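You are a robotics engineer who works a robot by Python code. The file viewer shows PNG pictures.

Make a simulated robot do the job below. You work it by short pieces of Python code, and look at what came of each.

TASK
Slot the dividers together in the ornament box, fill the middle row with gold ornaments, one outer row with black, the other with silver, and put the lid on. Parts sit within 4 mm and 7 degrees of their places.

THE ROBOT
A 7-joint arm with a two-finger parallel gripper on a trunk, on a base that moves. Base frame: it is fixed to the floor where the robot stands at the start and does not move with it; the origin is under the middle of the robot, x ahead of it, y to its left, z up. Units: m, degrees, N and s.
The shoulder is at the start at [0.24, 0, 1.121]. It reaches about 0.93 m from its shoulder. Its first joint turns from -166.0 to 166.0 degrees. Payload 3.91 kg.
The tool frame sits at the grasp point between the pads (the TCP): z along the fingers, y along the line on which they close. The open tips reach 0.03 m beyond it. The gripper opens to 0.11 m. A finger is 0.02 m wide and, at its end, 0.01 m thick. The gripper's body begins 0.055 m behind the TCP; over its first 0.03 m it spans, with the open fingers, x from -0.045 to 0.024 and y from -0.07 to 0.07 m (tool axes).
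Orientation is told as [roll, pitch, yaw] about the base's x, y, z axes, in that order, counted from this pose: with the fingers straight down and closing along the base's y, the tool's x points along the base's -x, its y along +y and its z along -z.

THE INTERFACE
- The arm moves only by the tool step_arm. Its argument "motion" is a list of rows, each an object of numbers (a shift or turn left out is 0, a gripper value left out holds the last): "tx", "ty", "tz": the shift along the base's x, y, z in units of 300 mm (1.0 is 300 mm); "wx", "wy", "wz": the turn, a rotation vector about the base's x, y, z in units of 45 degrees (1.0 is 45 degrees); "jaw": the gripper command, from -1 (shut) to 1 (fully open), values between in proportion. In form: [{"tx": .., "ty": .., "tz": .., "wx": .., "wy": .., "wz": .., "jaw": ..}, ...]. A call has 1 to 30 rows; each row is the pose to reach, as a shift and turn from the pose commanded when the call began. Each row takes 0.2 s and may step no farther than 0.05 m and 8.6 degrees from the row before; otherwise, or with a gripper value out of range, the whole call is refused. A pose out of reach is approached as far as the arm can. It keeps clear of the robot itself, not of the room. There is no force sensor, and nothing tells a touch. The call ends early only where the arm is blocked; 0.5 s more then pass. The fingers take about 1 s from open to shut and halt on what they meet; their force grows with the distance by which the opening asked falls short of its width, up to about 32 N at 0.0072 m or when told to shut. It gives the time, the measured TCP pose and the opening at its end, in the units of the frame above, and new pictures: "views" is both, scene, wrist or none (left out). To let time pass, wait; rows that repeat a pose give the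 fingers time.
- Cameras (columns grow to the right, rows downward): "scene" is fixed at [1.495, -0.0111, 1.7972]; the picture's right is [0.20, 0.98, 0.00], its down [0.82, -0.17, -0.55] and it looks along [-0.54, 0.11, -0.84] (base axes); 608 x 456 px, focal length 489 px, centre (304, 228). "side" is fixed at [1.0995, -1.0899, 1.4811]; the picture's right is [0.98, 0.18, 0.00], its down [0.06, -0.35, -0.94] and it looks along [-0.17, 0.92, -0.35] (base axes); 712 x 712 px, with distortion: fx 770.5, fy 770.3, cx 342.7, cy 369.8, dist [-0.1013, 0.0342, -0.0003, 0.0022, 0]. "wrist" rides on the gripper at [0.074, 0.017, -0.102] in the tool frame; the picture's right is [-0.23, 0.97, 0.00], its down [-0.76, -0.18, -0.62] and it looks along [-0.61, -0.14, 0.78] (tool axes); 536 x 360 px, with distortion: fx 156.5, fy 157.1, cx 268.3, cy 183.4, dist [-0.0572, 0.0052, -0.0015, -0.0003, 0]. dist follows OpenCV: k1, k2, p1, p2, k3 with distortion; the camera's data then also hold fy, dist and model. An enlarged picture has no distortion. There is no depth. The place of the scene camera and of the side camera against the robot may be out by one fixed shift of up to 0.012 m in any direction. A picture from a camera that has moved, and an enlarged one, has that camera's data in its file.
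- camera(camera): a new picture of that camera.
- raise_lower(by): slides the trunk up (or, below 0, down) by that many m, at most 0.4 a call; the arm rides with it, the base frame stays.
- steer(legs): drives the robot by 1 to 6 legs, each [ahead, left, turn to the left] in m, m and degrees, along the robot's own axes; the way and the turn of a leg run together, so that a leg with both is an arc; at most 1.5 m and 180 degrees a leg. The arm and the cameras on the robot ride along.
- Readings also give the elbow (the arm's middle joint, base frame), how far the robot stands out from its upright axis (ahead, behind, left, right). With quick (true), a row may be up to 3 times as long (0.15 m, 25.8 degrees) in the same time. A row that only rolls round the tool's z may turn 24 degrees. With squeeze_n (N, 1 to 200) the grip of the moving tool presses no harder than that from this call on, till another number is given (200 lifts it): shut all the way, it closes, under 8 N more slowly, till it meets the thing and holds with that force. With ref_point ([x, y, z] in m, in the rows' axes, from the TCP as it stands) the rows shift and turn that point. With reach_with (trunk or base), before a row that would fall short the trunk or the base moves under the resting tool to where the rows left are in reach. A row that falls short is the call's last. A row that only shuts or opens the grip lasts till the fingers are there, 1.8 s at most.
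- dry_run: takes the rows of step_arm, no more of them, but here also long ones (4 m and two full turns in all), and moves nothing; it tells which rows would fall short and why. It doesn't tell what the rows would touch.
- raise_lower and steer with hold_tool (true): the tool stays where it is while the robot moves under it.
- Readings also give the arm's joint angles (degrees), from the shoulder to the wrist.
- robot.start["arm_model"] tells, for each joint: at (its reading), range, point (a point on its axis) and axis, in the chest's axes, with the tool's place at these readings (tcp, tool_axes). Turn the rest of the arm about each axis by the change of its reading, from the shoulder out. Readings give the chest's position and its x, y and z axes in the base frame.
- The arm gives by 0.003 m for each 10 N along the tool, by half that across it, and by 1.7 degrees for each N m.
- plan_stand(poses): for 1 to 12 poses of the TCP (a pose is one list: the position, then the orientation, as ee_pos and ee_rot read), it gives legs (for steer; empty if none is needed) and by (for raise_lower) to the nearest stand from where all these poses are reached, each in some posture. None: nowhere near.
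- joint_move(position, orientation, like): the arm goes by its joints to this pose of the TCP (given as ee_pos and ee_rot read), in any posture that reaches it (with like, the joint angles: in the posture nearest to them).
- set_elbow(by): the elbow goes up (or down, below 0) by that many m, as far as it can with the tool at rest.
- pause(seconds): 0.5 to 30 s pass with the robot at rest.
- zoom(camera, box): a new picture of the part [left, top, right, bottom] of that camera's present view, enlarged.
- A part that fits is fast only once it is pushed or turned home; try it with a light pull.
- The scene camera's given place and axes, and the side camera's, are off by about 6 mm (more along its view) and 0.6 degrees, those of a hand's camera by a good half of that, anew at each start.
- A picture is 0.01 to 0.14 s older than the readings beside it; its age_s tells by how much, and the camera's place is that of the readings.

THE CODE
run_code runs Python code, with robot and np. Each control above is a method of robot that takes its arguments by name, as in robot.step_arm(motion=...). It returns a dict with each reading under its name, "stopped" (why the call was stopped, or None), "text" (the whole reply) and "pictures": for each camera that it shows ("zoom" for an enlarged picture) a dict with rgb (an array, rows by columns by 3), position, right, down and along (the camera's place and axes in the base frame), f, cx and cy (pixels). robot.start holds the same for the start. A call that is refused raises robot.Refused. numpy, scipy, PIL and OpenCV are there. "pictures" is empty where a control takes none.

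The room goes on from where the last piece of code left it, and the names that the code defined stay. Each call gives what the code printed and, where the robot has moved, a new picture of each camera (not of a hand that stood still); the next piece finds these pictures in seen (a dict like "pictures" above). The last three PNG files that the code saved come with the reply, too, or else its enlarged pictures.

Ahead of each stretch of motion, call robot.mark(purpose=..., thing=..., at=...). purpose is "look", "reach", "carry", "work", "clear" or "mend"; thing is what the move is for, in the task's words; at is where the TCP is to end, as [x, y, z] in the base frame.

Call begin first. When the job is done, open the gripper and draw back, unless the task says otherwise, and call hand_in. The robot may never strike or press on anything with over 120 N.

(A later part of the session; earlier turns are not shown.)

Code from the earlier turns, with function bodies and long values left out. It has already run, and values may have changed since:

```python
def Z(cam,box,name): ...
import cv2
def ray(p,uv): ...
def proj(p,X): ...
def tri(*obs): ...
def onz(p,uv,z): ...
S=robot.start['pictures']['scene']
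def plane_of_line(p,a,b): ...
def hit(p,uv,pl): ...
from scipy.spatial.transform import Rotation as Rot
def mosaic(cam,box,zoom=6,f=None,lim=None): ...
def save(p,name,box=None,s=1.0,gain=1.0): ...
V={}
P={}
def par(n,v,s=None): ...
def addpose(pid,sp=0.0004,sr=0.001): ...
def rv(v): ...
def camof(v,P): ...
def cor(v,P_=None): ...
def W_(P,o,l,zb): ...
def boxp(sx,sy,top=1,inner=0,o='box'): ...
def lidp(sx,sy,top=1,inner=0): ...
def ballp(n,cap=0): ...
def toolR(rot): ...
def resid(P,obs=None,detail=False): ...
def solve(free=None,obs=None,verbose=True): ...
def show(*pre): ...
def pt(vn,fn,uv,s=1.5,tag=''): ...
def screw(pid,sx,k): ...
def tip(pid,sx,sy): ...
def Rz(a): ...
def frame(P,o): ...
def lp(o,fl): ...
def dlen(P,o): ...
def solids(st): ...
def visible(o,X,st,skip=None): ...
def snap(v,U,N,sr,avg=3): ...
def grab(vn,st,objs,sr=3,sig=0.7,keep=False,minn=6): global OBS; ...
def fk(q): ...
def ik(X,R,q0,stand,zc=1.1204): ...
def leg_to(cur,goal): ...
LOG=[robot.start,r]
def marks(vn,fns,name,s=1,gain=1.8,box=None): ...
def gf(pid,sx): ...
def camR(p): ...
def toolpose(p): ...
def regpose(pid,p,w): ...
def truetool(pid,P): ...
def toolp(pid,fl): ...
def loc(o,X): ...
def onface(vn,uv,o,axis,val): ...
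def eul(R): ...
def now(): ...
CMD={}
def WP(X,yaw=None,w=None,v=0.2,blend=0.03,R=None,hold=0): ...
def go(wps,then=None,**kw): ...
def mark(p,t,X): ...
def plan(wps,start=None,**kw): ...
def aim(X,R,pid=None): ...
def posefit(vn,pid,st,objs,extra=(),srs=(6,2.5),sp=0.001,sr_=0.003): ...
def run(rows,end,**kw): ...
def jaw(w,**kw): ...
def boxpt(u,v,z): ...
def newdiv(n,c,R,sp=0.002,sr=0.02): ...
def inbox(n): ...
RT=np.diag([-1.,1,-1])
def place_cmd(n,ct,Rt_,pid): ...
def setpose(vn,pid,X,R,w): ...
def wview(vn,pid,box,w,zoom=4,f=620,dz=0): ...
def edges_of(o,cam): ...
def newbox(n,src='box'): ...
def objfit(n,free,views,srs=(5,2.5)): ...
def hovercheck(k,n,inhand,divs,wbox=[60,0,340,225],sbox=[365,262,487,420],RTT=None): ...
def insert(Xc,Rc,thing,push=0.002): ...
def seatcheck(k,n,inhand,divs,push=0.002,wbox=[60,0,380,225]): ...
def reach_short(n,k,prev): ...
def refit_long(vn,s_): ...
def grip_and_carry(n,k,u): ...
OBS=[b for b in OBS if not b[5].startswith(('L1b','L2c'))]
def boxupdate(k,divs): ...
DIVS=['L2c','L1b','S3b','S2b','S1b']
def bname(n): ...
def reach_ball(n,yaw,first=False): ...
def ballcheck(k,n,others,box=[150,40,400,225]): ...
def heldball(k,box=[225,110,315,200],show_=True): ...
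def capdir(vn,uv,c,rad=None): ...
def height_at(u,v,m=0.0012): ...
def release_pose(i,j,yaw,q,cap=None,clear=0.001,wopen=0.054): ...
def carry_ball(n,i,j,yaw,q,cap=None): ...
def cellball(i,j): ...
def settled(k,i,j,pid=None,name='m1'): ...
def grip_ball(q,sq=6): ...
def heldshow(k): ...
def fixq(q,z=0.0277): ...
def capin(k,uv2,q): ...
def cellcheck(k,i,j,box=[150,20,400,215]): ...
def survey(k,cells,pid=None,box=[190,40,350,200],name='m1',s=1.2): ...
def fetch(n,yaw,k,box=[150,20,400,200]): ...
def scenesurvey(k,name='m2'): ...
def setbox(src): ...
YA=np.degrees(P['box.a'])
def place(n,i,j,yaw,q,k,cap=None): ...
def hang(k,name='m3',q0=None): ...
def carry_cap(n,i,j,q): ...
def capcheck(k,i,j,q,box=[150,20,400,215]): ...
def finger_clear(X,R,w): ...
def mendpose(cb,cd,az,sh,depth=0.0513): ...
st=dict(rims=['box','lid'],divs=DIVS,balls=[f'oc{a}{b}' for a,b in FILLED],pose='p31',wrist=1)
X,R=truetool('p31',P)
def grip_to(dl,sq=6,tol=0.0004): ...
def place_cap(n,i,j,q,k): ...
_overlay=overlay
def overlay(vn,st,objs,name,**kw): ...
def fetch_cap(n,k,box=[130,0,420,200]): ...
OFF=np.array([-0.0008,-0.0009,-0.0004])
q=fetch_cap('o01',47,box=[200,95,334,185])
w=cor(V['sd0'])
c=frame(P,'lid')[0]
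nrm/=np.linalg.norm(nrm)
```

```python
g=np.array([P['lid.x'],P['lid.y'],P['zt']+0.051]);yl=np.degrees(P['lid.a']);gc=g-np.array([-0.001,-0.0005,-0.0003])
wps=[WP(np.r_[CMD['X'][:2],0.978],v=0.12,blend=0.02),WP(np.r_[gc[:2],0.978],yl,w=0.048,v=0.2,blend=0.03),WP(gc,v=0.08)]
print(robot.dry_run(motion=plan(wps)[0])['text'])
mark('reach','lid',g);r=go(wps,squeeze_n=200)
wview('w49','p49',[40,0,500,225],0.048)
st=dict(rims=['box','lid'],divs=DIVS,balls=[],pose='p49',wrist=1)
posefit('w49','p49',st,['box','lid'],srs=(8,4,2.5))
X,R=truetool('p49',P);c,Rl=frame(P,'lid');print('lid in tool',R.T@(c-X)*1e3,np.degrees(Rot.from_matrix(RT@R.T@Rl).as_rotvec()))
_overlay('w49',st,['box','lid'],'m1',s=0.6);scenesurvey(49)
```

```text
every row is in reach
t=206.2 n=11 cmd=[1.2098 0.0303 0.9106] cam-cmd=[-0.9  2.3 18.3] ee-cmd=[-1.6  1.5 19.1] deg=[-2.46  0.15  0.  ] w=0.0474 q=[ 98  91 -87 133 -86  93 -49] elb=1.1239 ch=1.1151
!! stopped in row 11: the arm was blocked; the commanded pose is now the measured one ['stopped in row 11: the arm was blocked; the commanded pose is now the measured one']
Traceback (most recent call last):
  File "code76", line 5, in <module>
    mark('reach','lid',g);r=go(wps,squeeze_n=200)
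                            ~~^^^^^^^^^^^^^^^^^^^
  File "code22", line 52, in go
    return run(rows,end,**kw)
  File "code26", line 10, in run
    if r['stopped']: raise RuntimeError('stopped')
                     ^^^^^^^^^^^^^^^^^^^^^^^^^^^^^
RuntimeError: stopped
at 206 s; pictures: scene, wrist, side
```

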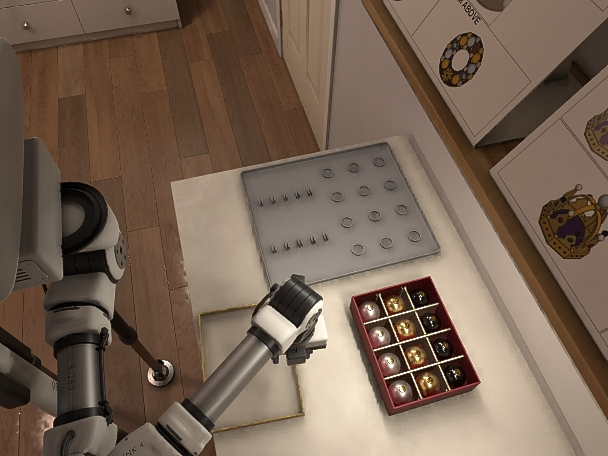

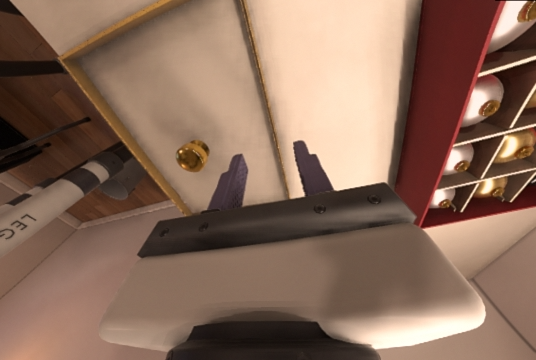

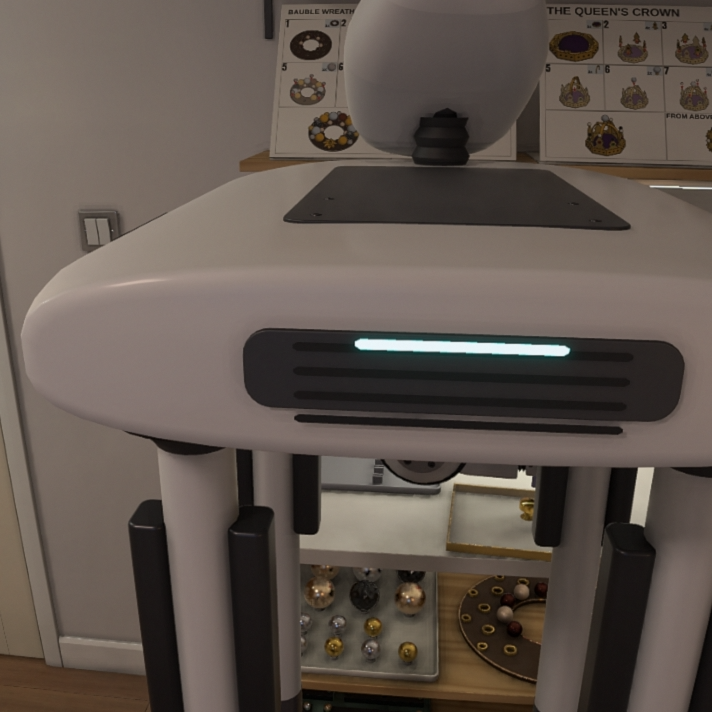

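```python
r=LOG[-1];print(r['text'])
Xn,Rn=now();CMD.update(X=(Xn+np.array(r['ee_pos']))/2,R=Rn,w=0.048)
prev=dict(X=np.array([1.1448,0.2045,0.9374]),R=toolR([0,0,YA]),w=0.018)
for x in plan(wps,prev)[0]: print((np.array([x['tx'],x['ty'],x['tz']])*.3+prev['X']).round(4),round((x['jaw']+1)*55,1))
V['sc50']=mosaic('scene',[190,295,330,440],f=2900)
cs=[onz(cor(S),uv,P['zt']+P['lH']) for uv in((200,314),(303,414))];print(cs)
save(V['sc50'],'m1',gain=1.3)
scenesurvey(49)
```

```text
t: 206.2
ee_pos: [1.2082, 0.0318, 0.9297]
ee_rot: [-2.4, 0.2, -1.0]
gripper_width: 0.0474
joint angles: [98.1, 91.3, -87.2, 132.6, -85.5, 93.0, -49.3]
elbow: [1.4089, -0.2579, 1.1239]
joints allow a turn about the tool's z of: [220.0, -120.0]
trunk travel left (down, up): [-0.633, 0.05]
robot x, y, heading: [1.0724, -0.5168, 95.1]
stands out: [0.595, 0.34, 0.34, 0.428]
chest position: [1.06, -0.3743, 1.1151]
chest axes: [[-0.0887, 0.9961, -0.0007], [-0.9961, -0.0887, 0.0002], [0.0001, 0.0007, 1.0]]
stopped in row 11: the arm was blocked; the commanded pose is now the measured one
[1.1448 0.2045 0.9478] 18.0
[1.1459 0.2015 0.9709] 18.0
[1.1574 0.1707 0.978 ] 48.0
[1.1706 0.1354 0.978 ] 48.0
[1.1837 0.1002 0.978 ] 48.0
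[1.1969 0.0649 0.978 ] 48.0
[1.2075 0.0364 0.9695] 48.0
[1.2098 0.0304 0.9507] 48.0
[1.2098 0.0303 0.9356] 48.0
[1.2098 0.0303 0.9205] 48.0
[1.2098 0.0303 0.9106] 48.0
scene 6 tiles (860, 832, 3) f 2900
[array([ 1.0792, -0.1332,  0.8727]), array([1.3099, 0.0361, 0.8727])]
scene 6 tiles (889, 862, 3) f 2900
b49 edges 12 rms 0.39
b49.x=1221.74±0.07  b49.y=266.17±0.08  b49.a=5.05±0.04
(2, 1)G:[ 1.2 -1.8]  (3, 1)G:[-1.3  0.4]  (1, 1)G:[-0.3 -0.1]  (0, 1)G:[ 0.9 -0.6]  (3, 2)K:[-0.4 -1.4]  (2, 2)K:[ 0.6 -0.8]  (1, 2)K:[ 0.2 -0.5]  (0, 2)K:[ 0.6 -1.1]  (3, 0)S:[-0.5  0.6]  (2, 0)S:[ 0.4 -0.4]  (1, 0)S:[0.7 0.9]  (0, 0)S:[0.3 0.1]
at 206 s; pictures: m1.png, m2.png
```

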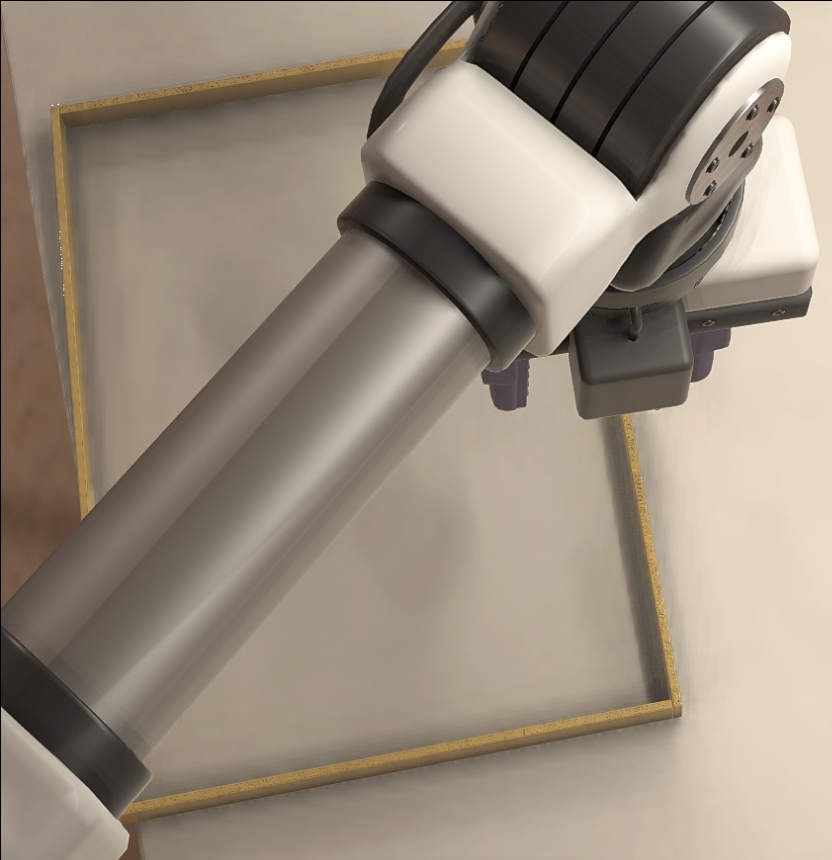

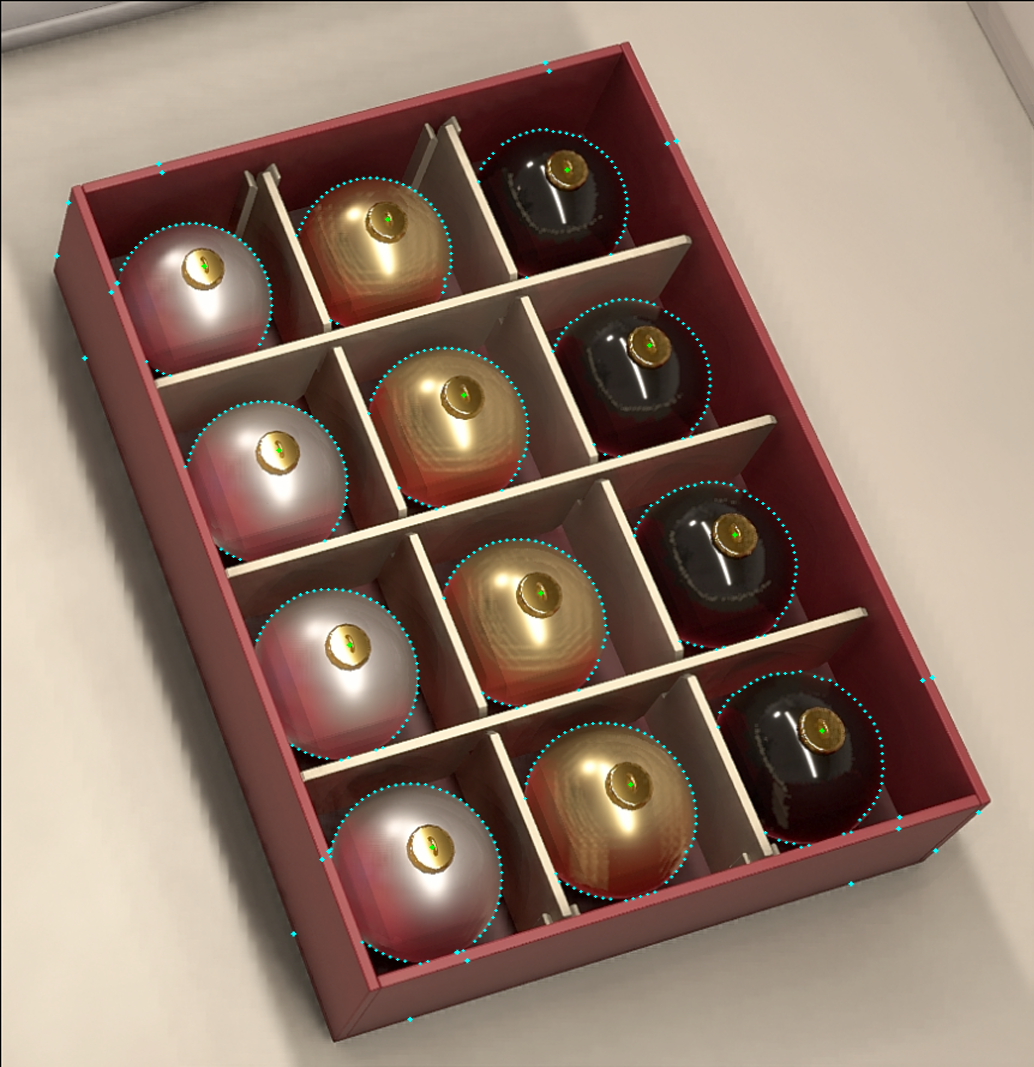

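```python
save(V['sc50'],'m1',gain=1.3)
```

```text
at 206 s; pictures: m1.png
```

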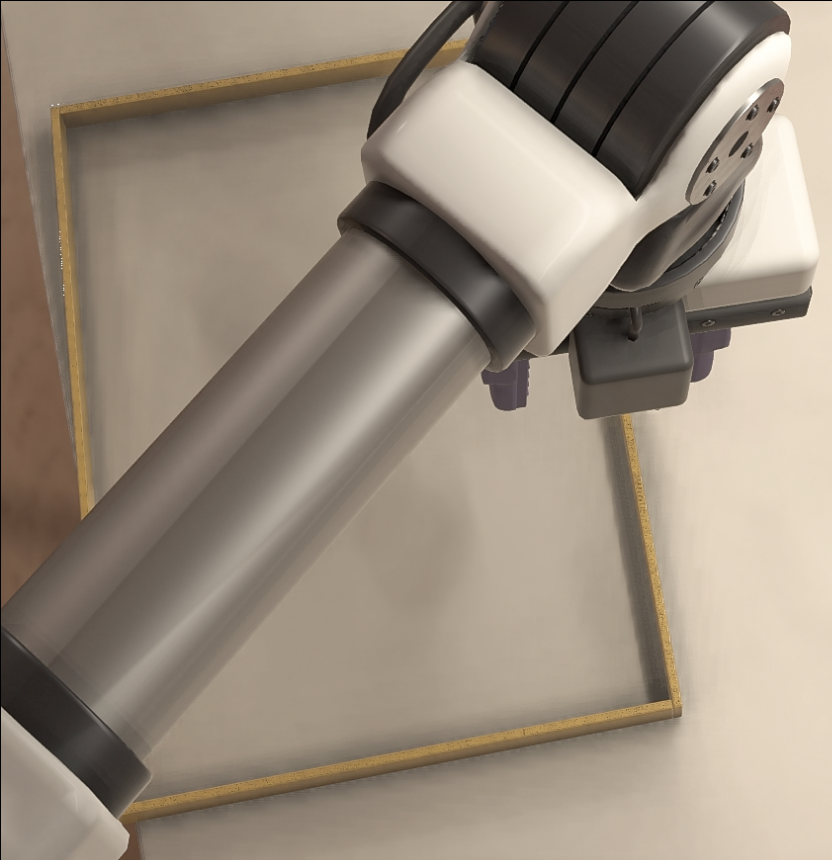

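```python
OLDLID={k:P[k] for k in('lid.x','lid.y','lid.a')}
OBSOLD=list(OBS)
OBS[:]=[b for b in OBS if not b[5].startswith('lid:')]
par('lid.x',1.1946,0.02);par('lid.y',-0.0486,0.02);par('lid.a',np.radians(-1.0),0.2)
st=dict(rims=['box','lid'],divs=DIVS,balls=[])
objfit('lid',['lid.x','lid.y','lid.a'],[('sc50',st)],srs=(8,4,2.5));show('lid.')
_overlay('sc50',st,['lid'],'m1')
p=robot.camera(camera='wrist')['pictures']['wrist'];save(p,'m2',s=2,gain=1.2)
print(LOG[-1]['text'])
print(CMD)
```

```text
lid edges 9 rms 0.48
lid.x=1193.79±0.08  lid.y=-48.35±0.08  lid.a=-0.35±0.05
t: 206.2
ee_pos: [1.2082, 0.0318, 0.9297]
ee_rot: [-2.4, 0.2, -1.0]
gripper_width: 0.0474
joint angles: [98.1, 91.3, -87.2, 132.6, -85.5, 93.0, -49.3]
elbow: [1.4089, -0.2579, 1.1239]
joints allow a turn about the tool's z of: [220.0, -120.0]
trunk travel left (down, up): [-0.633, 0.05]
robot x, y, heading: [1.0724, -0.5168, 95.1]
stands out: [0.595, 0.34, 0.34, 0.428]
chest position: [1.06, -0.3743, 1.1151]
chest axes: [[-0.0887, 0.9961, -0.0007], [-0.9961, -0.0887, 0.0002], [0.0001, 0.0007, 1.0]]
stopped in row 11: the arm was blocked; the commanded pose is now the measured one
{'X': array([1.2086, 0.0322, 0.9293]), 'R': array([[-0.9998,  0.0174, -0.0026],
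       [ 0.0175,  0.9989, -0.0429],
       [ 0.0019, -0.043 , -0.9991]]), 'w': 0.048}
at 206 s; pictures: m1.png, m2.png
```

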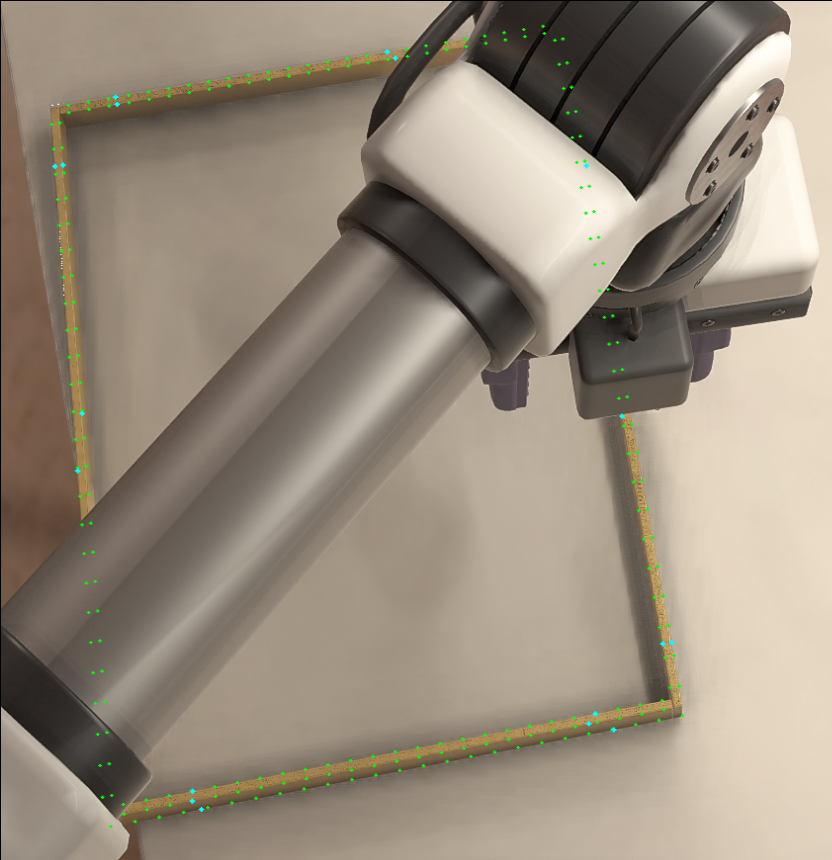

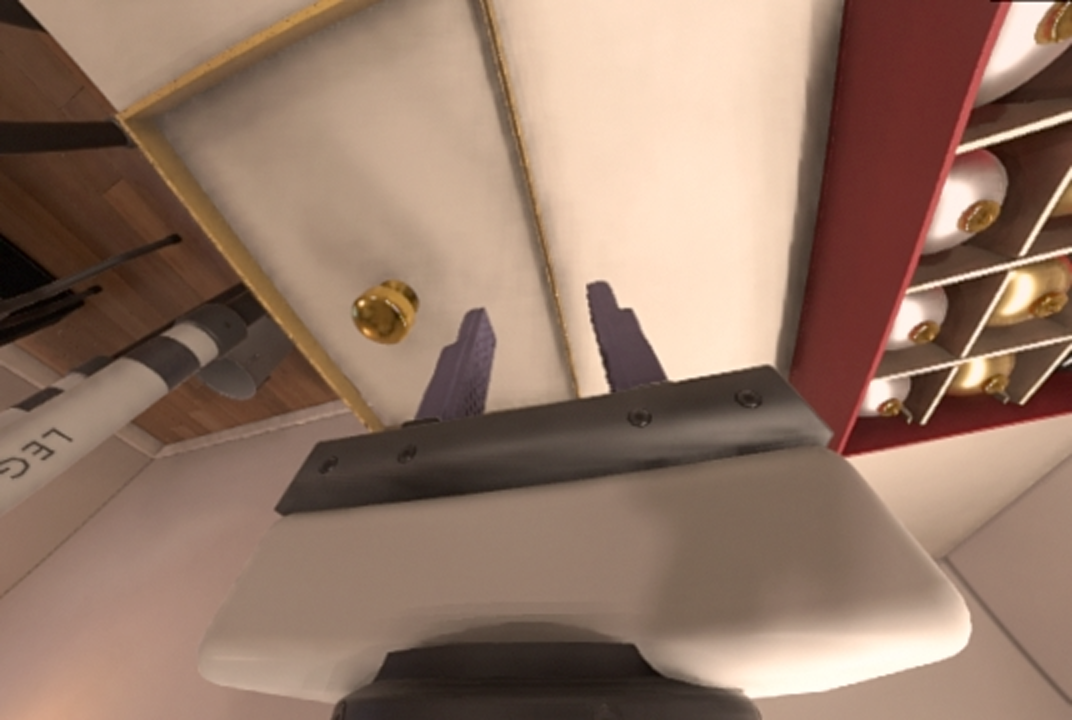

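```python
X,R=now();print(X,eul(R))
V['w51']=mosaic('wrist',[40,0,536,260],zoom=4,f=620);setpose('w51','p51',X,R,0.0474)
st=dict(rims=['box','lid'],divs=DIVS,balls=[],pose='p51',wrist=1)
posefit('w51','p51',st,['box','lid'],srs=(8,4,2.5))
w=cor(V['w51']);im=V['w51']['rgb'].copy()
c=np.array([P['lid.x'],P['lid.y'],P['zt']])
for z,r,col in((0.039,0.015,(0,255,0)),(0.030,0.015,(0,255,255)),(0.0155,0.009,(255,0,255))):
    th=np.linspace(0,2*np.pi,36)
    for u in proj(w,c+np.c_[r*np.cos(th),r*np.sin(th),0*th+z]): cv2.circle(im,(int(u[0]),int(u[1])),1,col,-1)
u=proj(w,(c+[0,0,0.03])[None])[0].astype(int)
save(im,'m1',box=[u[0]-150,u[1]-150,u[0]+150,u[1]+150],s=3)
_overlay('w51',st,['box','lid'],'m2',s=0.6)
```

```text
[1.209  0.0326 0.929 ] [-2.4634  0.1082 -1.0017]
wrist 20 tiles (1237, 2328, 3) f 620
p51 fit n 22 rms 1.17 X [1.2091 0.0331 0.9285] rot [-2.61  0.07 -1.02] err vs cmd [ 0.5  0.9 -0.8] [-0.15 -0.03 -0.02]
p51.t0=0.04±0.20  p51.r0=-0.15±0.03  p51.t1=0.77±0.15  p51.r1=-0.03±0.05  p51.t2=-0.53±0.07  p51.r2=-0.02±0.03
at 206 s; pictures: m1.png, m2.png
```

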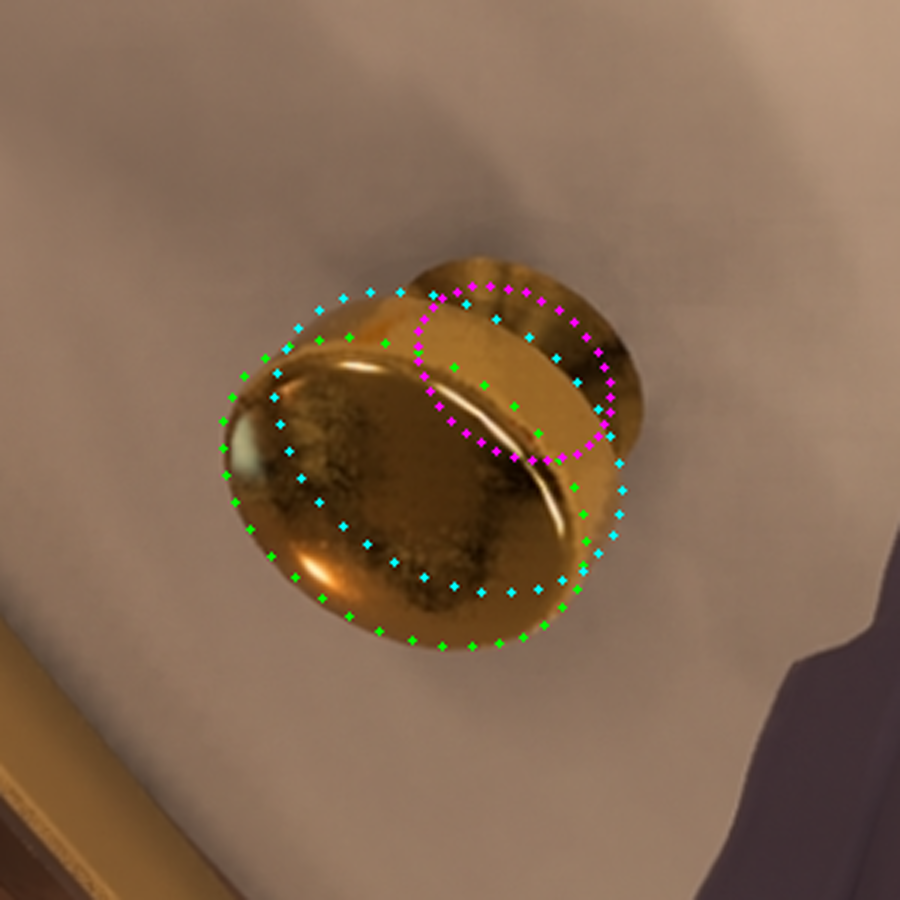

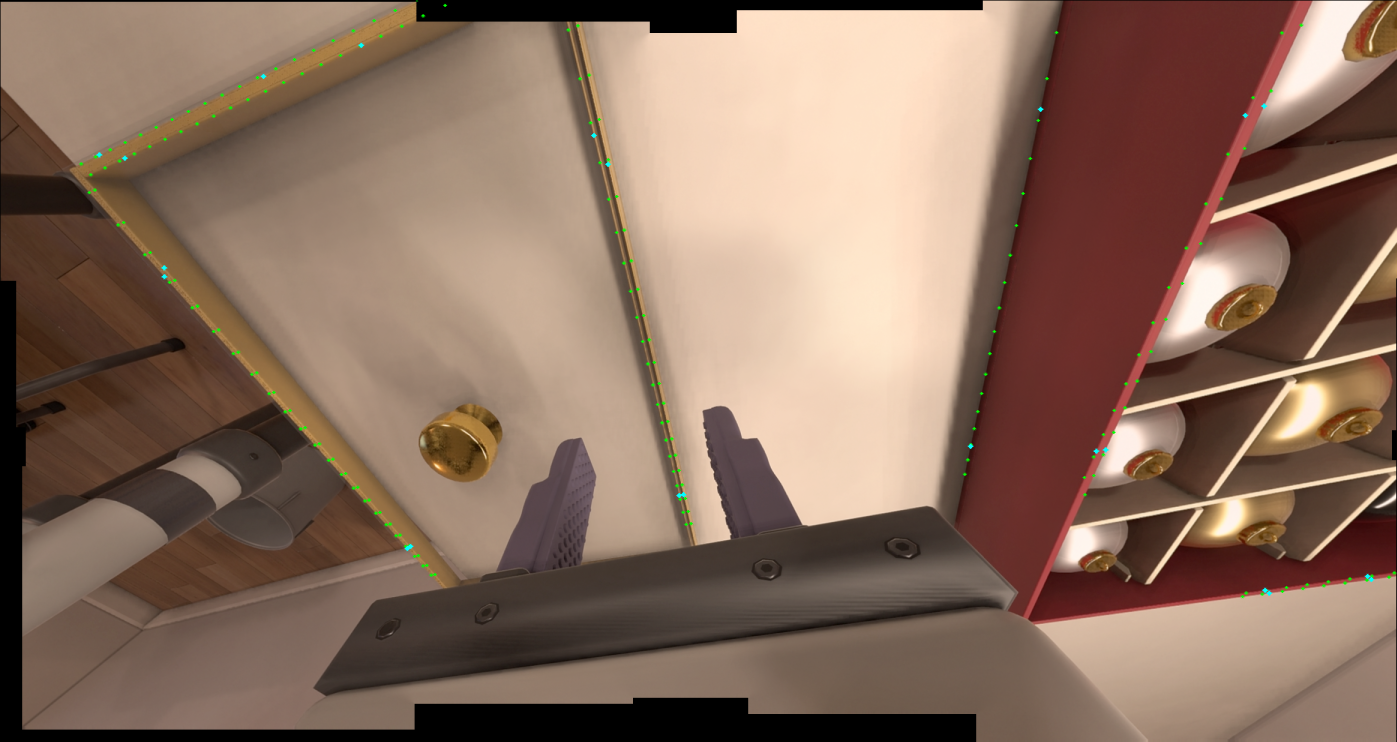

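```python
ya=np.degrees(P['lid.a']);c=np.array([P['lid.x'],P['lid.y'],P['zt']])
H=c+[0,0,0.082]-OFF
wps=[WP(CMD['X']+[-0.002,-0.008,0.028],ya,w=0.06,v=0.1,blend=0.012),WP(H+[0,0,0.016],ya,v=0.12,blend=0.012),WP(H,ya,v=0.06)]
rows,end=plan(wps)
for r in rows: print((CMD['X']+0.3*np.array([r['tx'],r['ty'],r['tz']])-c).round(4),round((r['jaw']+1)*.055,3))
G=c+[0,0,0.051]-OFF;d=(G-CMD['X'])/.3
print(robot.dry_run(motion=rows+[dict(rows[-1],tx=d[0],ty=d[1],tz=d[2])])['text'])
```

```text
[0.014  0.0775 0.0809] 0.06
[0.0118 0.0665 0.0972] 0.06
[0.0079 0.0432 0.0982] 0.06
[0.004  0.0198 0.0983] 0.06
[0.001  0.0018 0.0922] 0.06
[0.0008 0.0009 0.0824] 0.06
would fall short: row 6, 7 (row 6: joint 4 at its end (1 is at the shoulder); short by 0.01 m and 0.0 degrees; the last pose is in reach with the trunk moved by -0.1 m; with reach_with the robot looks for a place from which the rows are in reach)
at 206 s; pictures: scene, wrist, side
```

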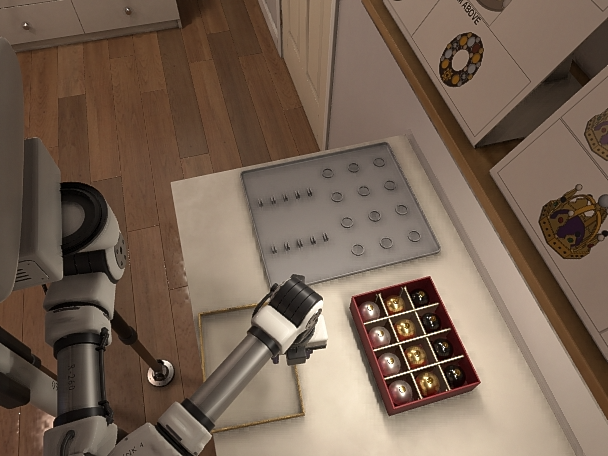

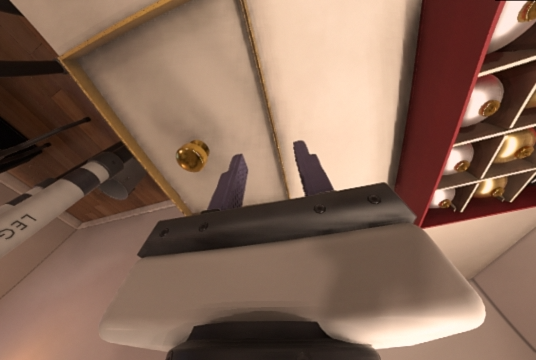

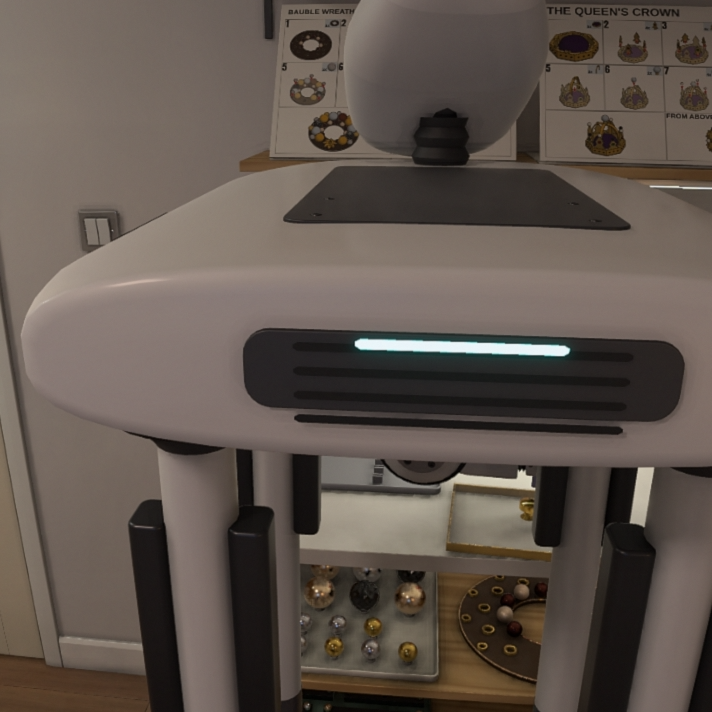

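```python
mark('mend','lid',CMD['X'])
r=robot.raise_lower(by=-0.1,hold_tool=True);LOG.append(r);print(r['text'])
X,R=now();print(X,eul(R),((X-CMD['X'])*1e3).round(1))
rows,end=plan(wps)
d=(G-CMD['X'])/.3
B=boxpt(0,0,0.125);d2=(B-CMD['X'])/.3;d3=(boxpt(0,0,0.088)-CMD['X'])/.3
print(robot.dry_run(motion=rows+[dict(rows[-1],tx=d[0],ty=d[1],tz=d[2]),dict(rows[-1],tx=d[0],ty=d[1],tz=d[2]+.25),dict(rows[-1],tx=d2[0],ty=d2[1],tz=d2[2]),dict(rows[-1],tx=d3[0],ty=d3[1],tz=d3[2])])['text']);print(B)
```

```text
t: 208.4
ee_pos: [1.2086, 0.0319, 0.9324]
ee_rot: [-1.7, -0.2, -1.1]
gripper_width: 0.0474
joint angles: [97.8, 97.8, -72.8, 129.5, -71.9, 99.3, -49.6]
elbow: [1.4092, -0.2569, 1.0777]
trunk travel left (down, up): [-0.533, 0.15]
robot x, y, heading: [1.0724, -0.5169, 95.1]
stands out: [0.593, 0.34, 0.34, 0.428]
chest position: [1.06, -0.3749, 1.0164]
chest axes: [[-0.0887, 0.9961, 0.0], [-0.9961, -0.0887, 0.0], [0.0, 0.0, 1.0]]
[1.2105 0.0325 0.9319] [-1.5603 -0.0527 -0.9603] [1.9 0.3 2.6]
would fall short: row 9, 10 (row 9: the arm is stretched; short by 0.176 m and 0.0 degrees; the last pose is in reach with the trunk moved by -0.3 m; with reach_with the robot looks for a place from which the rows are in reach)
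[1.2218 0.2661 0.125 ]
at 208 s; pictures: scene, wrist, side
```

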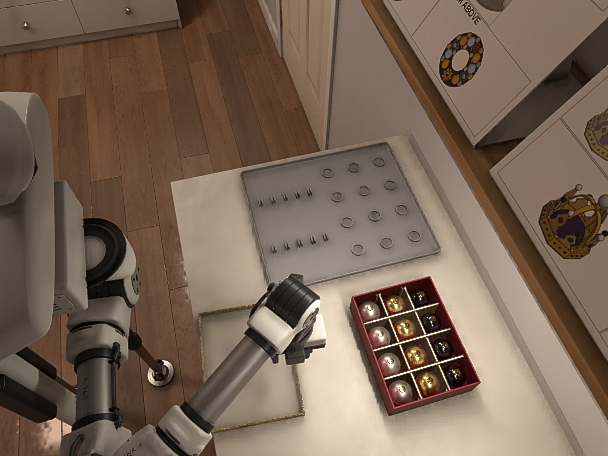

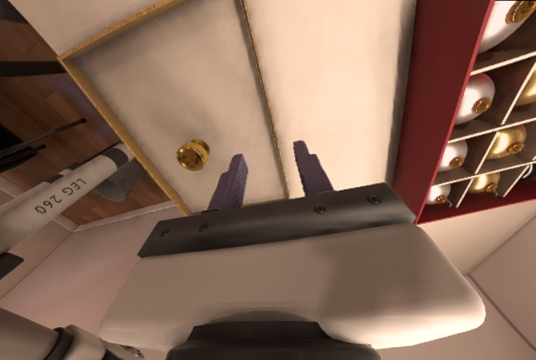

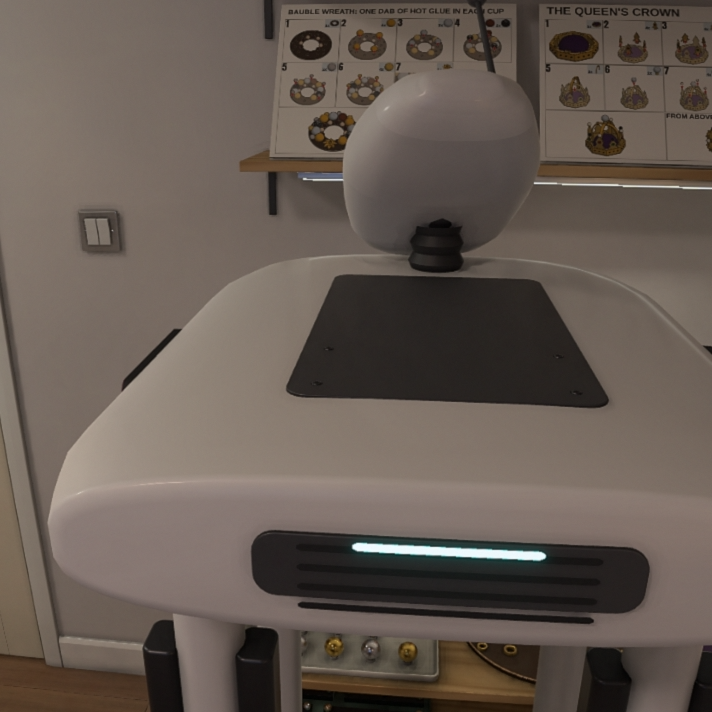

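```python
V['w52']=mosaic('wrist',[40,0,536,260],zoom=4,f=620);setpose('w52','p52',X,R,0.0474)
st=dict(rims=['box','lid'],divs=DIVS,balls=[],pose='p52',wrist=1)
posefit('w52','p52',st,['box','lid'],srs=(8,4,2.5))
Xf,Rf=truetool('p52',P)
CMD['X']=(X+np.array(r['ee_pos'])+Xf)/3
CMD['R']=Rot.from_matrix([R,toolR(r['ee_rot']),Rf]).mean().as_matrix()
print(CMD['X'],eul(CMD['R']))
H=c+[0,0,0.082]
wps=[WP(CMD['X']+[-0.002,-0.008,0.027],ya,w=0.06,v=0.1,blend=0.012),WP(H+[0,0,0.018],ya,v=0.11,blend=0.012),WP(H,ya,v=0.06)]
rows,end=plan(wps)
for x in rows: print((CMD['X']+0.3*np.array([x['tx'],x['ty'],x['tz']])-c).round(4))
d=(c+[0,0,0.051]-CMD['X'])/.3;d2=(boxpt(0,0,P['zt']+0.125)-CMD['X'])/.3;d3=(boxpt(0,0,P['zt']+0.088)-CMD['X'])/.3
t=robot.dry_run(motion=rows+[dict(rows[-1],tx=d[0],ty=d[1],tz=d[2]),dict(rows[-1],tx=d[0],ty=d[1],tz=d[2]+.25),dict(rows[-1],tx=d2[0],ty=d2[1],tz=d2[2]),dict(rows[-1],tx=d3[0],ty=d3[1],tz=d3[2])])['text'];print(t)
if 'would fall short' not in t:
    mark('reach','lid',c+[0,0,0.051])
    run(rows,end,squeeze_n=200)
    X,R=now()
    V['w53']=mosaic('wrist',[100,0,536,260],zoom=4,f=620);setpose('w53','p53',X,R,0.06)
    st=dict(rims=['box','lid'],divs=DIVS,balls=[],pose='p53',wrist=1)
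    posefit('w53','p53',st,['box','lid'],srs=(8,4,2.5))
    _overlay('w53',st,['box','lid'],'m2',s=0.6)
```

```text
wrist 20 tiles (1237, 2328, 3) f 620
p52 fit n 20 rms 1.31 X [1.2099 0.0326 0.9319] rot [-1.63 -0.06 -1.01] err vs cmd [1.3 0.3 2.5] [ 0.83 -0.18 -0.01]
p52.t0=-0.64±0.20  p52.r0=-0.07±0.03  p52.t1=0.27±0.16  p52.r1=-0.00±0.05  p52.t2=-0.13±0.07  p52.r2=-0.05±0.03
[1.2097 0.0323 0.9321] [-1.6313 -0.1038 -1.0237]
[0.0152 0.0779 0.0822]
[0.0132 0.0691 0.0978]
[0.0095 0.0497 0.0998]
[0.0057 0.0299 0.0999]
[0.0019 0.0102 0.0999]
[0.     0.0001 0.0904]
[0.    0.    0.082]
every row is in reach
t=210.1 n=7 cmd=[ 1.1938 -0.0484  0.9413] cam-cmd=[-1.   0.4  1.3] ee-cmd=[-1.3 -0.2 -0.2] deg=[-0.01  0.12  0.11] w=0.0596 q=[111  99 -66 142 -65  97 -49] elb=1.087 ch=1.016
wrist 16 tiles (1237, 2043, 3) f 620
p53 fit n 18 rms 1.68 X [ 1.1927 -0.0475  0.9414] rot [0.02 0.06 0.01] err vs cmd [-1.1  0.9  0. ] [0.02 0.06 0.36]
p53.t0=-0.28±0.26  p53.r0=0.03±0.06  p53.t1=0.06±0.25  p53.r1=-0.07±0.08  p53.t2=-1.35±0.14  p53.r2=0.25±0.03
at 210 s; pictures: scene, wrist, side, m2.png
```

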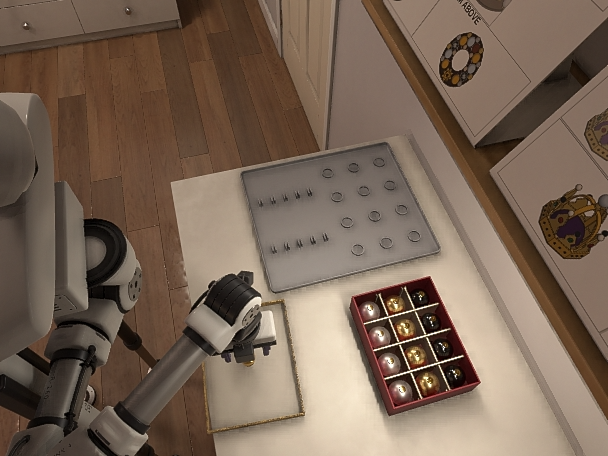

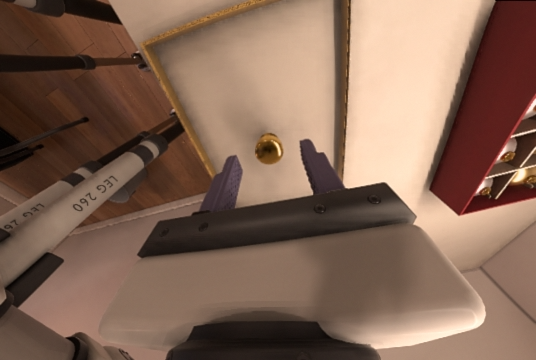

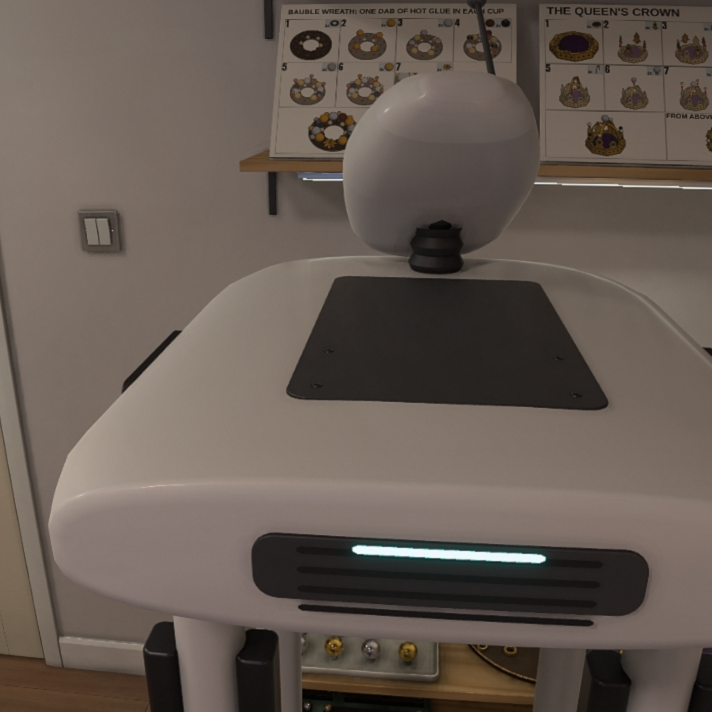

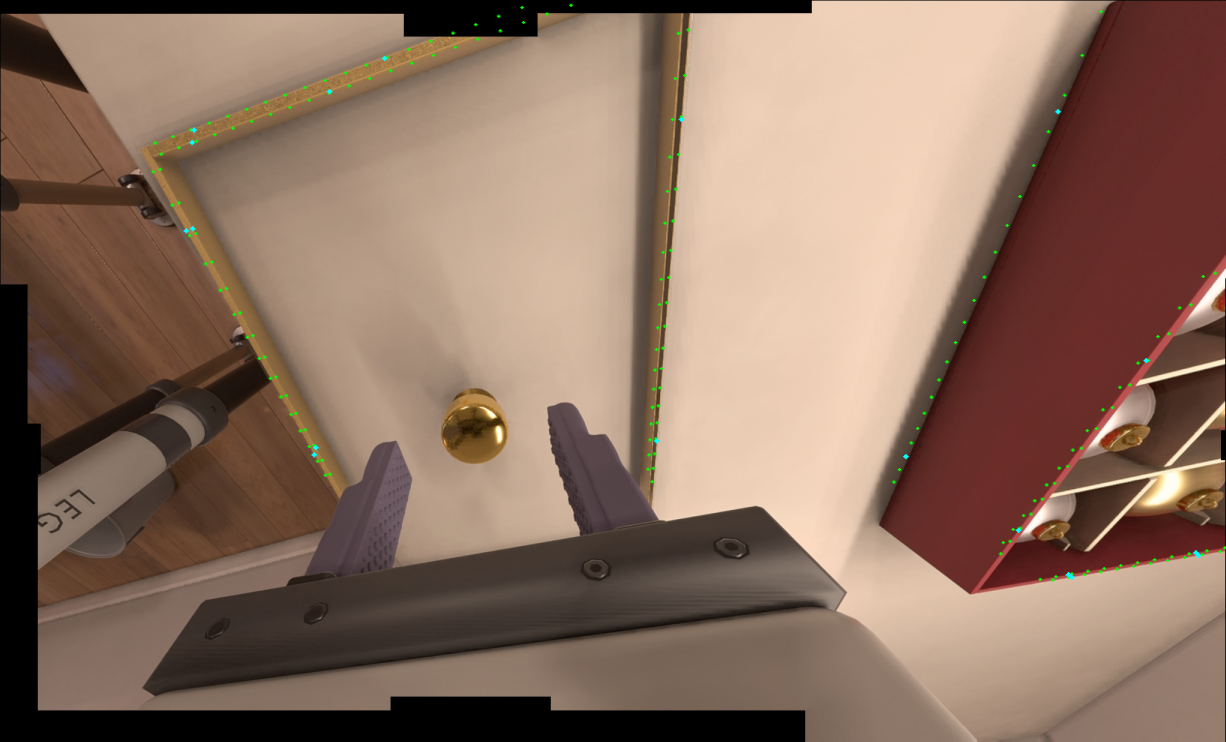

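```python
OFF=np.array([-0.0011,0.0005,0.0])
G=c+[0,0,0.051]-OFF
mark('reach','lid',G)
r=go([WP(G,ya,w=0.046,v=0.05)],then=0)
X,R=now()
V['w54']=mosaic('wrist',[100,0,536,260],zoom=4,f=620);setpose('w54','p54',CMD['X']+OFF,CMD['R'],r['gripper_width'])
st=dict(rims=['box','lid'],divs=DIVS,balls=[],pose='p54',wrist=1)
posefit('w54','p54',st,['box','lid'],srs=(8,4,2.5))
_overlay('w54',st,['box','lid'],'m2',s=0.6)
```

```text
t=212.0 n=5 cmd=[ 1.1949 -0.0489  0.9103] cam-cmd=[-1.2 -0.1 -1.8] ee-cmd=[-1.8 -0.5 -1.3] deg=[0.06 0.13 0.  ] w=0.0286 q=[111  97 -71 145 -70  95 -49] elb=1.0719 ch=1.016
wrist 16 tiles (1237, 2043, 3) f 620
p54 fit n 12 rms 0.74 X [ 1.1936 -0.0489  0.9102] rot [-0.16 -0.   -0.22] err vs cmd [-1.3 -0.  -0.1] [-0.16 -0.    0.13]
p54.t0=-0.20±0.26  p54.r0=-0.16±0.05  p54.t1=-0.40±0.18  p54.r1=-0.00±0.09  p54.t2=-0.17±0.20  p54.r2=0.13±0.07
at 212 s; pictures: scene, wrist, side, m2.png
```

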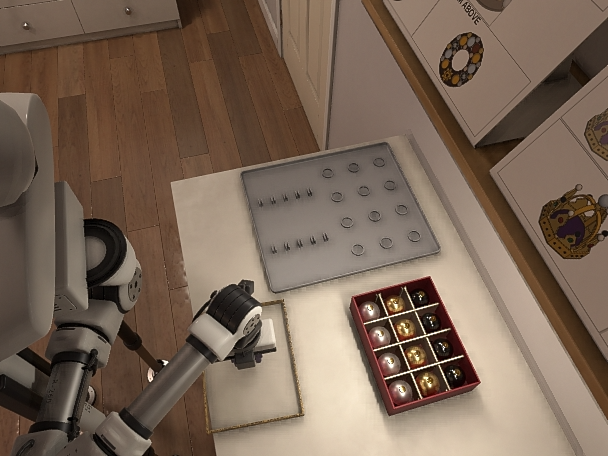

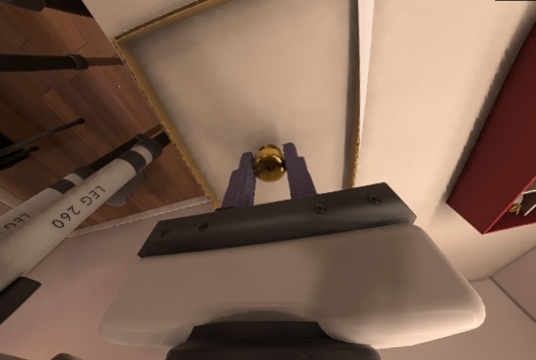

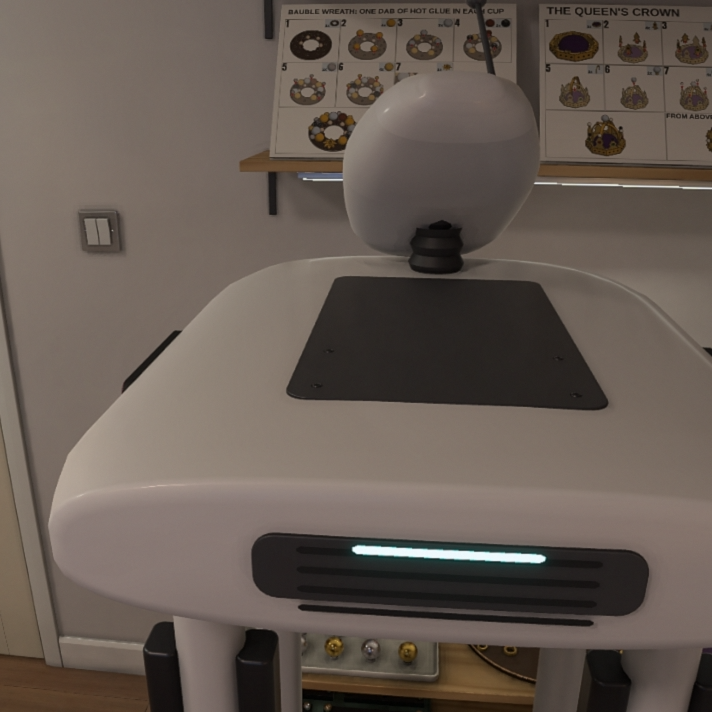

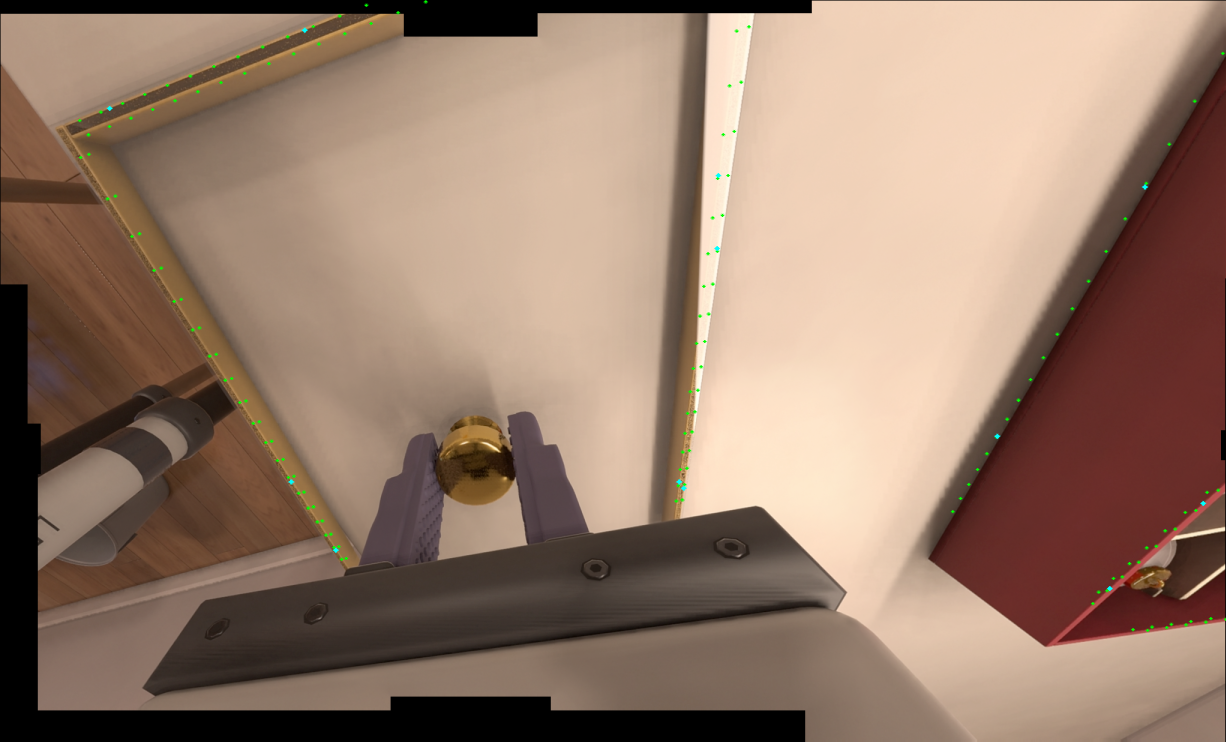

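```python
yb=np.degrees(P['box.a']);zt=P['zt']
OFF=np.array([-0.0011,0.0,-0.0003])
Hh=boxpt(0,0,zt+0.051+0.0574+0.007)-OFF
wps=[WP(CMD['X']+[0.001,0.012,0.045],ya,v=0.1,blend=0.03),WP(CMD['X']+[0.007,0.08,0.085],ya+1.5,v=0.15,blend=0.04),WP(Hh+[0,0,0.02],yb,v=0.16,blend=0.015),WP(Hh,yb,v=0.04)]
rows,end=plan(wps)
for x in rows: print((CMD['X']+0.3*np.array([x['tx'],x['ty'],x['tz']])-[0,0,zt+0.051]).round(4),x['jaw'])
t=robot.dry_run(motion=rows)['text'];print(t)
if 'would fall short' not in t:
    mark('carry','lid',boxpt(0,0,zt+0.095))
    r=run(rows,end)
    V['w55']=mosaic('wrist',[40,0,500,270],zoom=4,f=620);setpose('w55','p55',CMD['X']+OFF,CMD['R'],r['gripper_width'])
    V['sc55']=mosaic('scene',[335,255,497,425],f=2900)
    save(V['w55'],'m1',s=0.7);save(V['sc55'],'m2',gain=1.3)
```

```text
[ 1.1951 -0.0461  0.0102] -1.0
[ 1.1956 -0.0399  0.0289] -1.0
[ 1.1968 -0.0269  0.0478] -1.0
[ 1.1987 -0.005   0.0637] -1.0
[1.201  0.0208 0.0762] -1.0
[1.2035 0.0492 0.0834] -1.0
[1.2062 0.0792 0.0849] -1.0
[1.2089 0.1095 0.0849] -1.0
[1.2116 0.1398 0.0849] -1.0
[1.2143 0.1701 0.0848] -1.0
[1.217  0.2004 0.0848] -1.0
[1.2197 0.2306 0.0847] -1.0
[1.2222 0.259  0.0833] -1.0
[1.2228 0.2661 0.0714] -1.0
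[1.2229 0.2661 0.0647] -1.0
every row is in reach
t=215.4 n=15 cmd=[1.2229 0.2661 0.975 ] cam-cmd=[-1.1  0.1 -2.3] ee-cmd=[-1.8 -0.3 -2.2] deg=[0.17 0.09 0.07] w=0.0286 q=[ 65 105 -83  82 -76  99 -71] elb=1.1136 ch=1.0164
wrist 16 tiles (1266, 2164, 3) f 620
scene 6 tiles (1008, 963, 3) f 2900
at 215 s; pictures: scene, wrist, side, m1.png, m2.png
```

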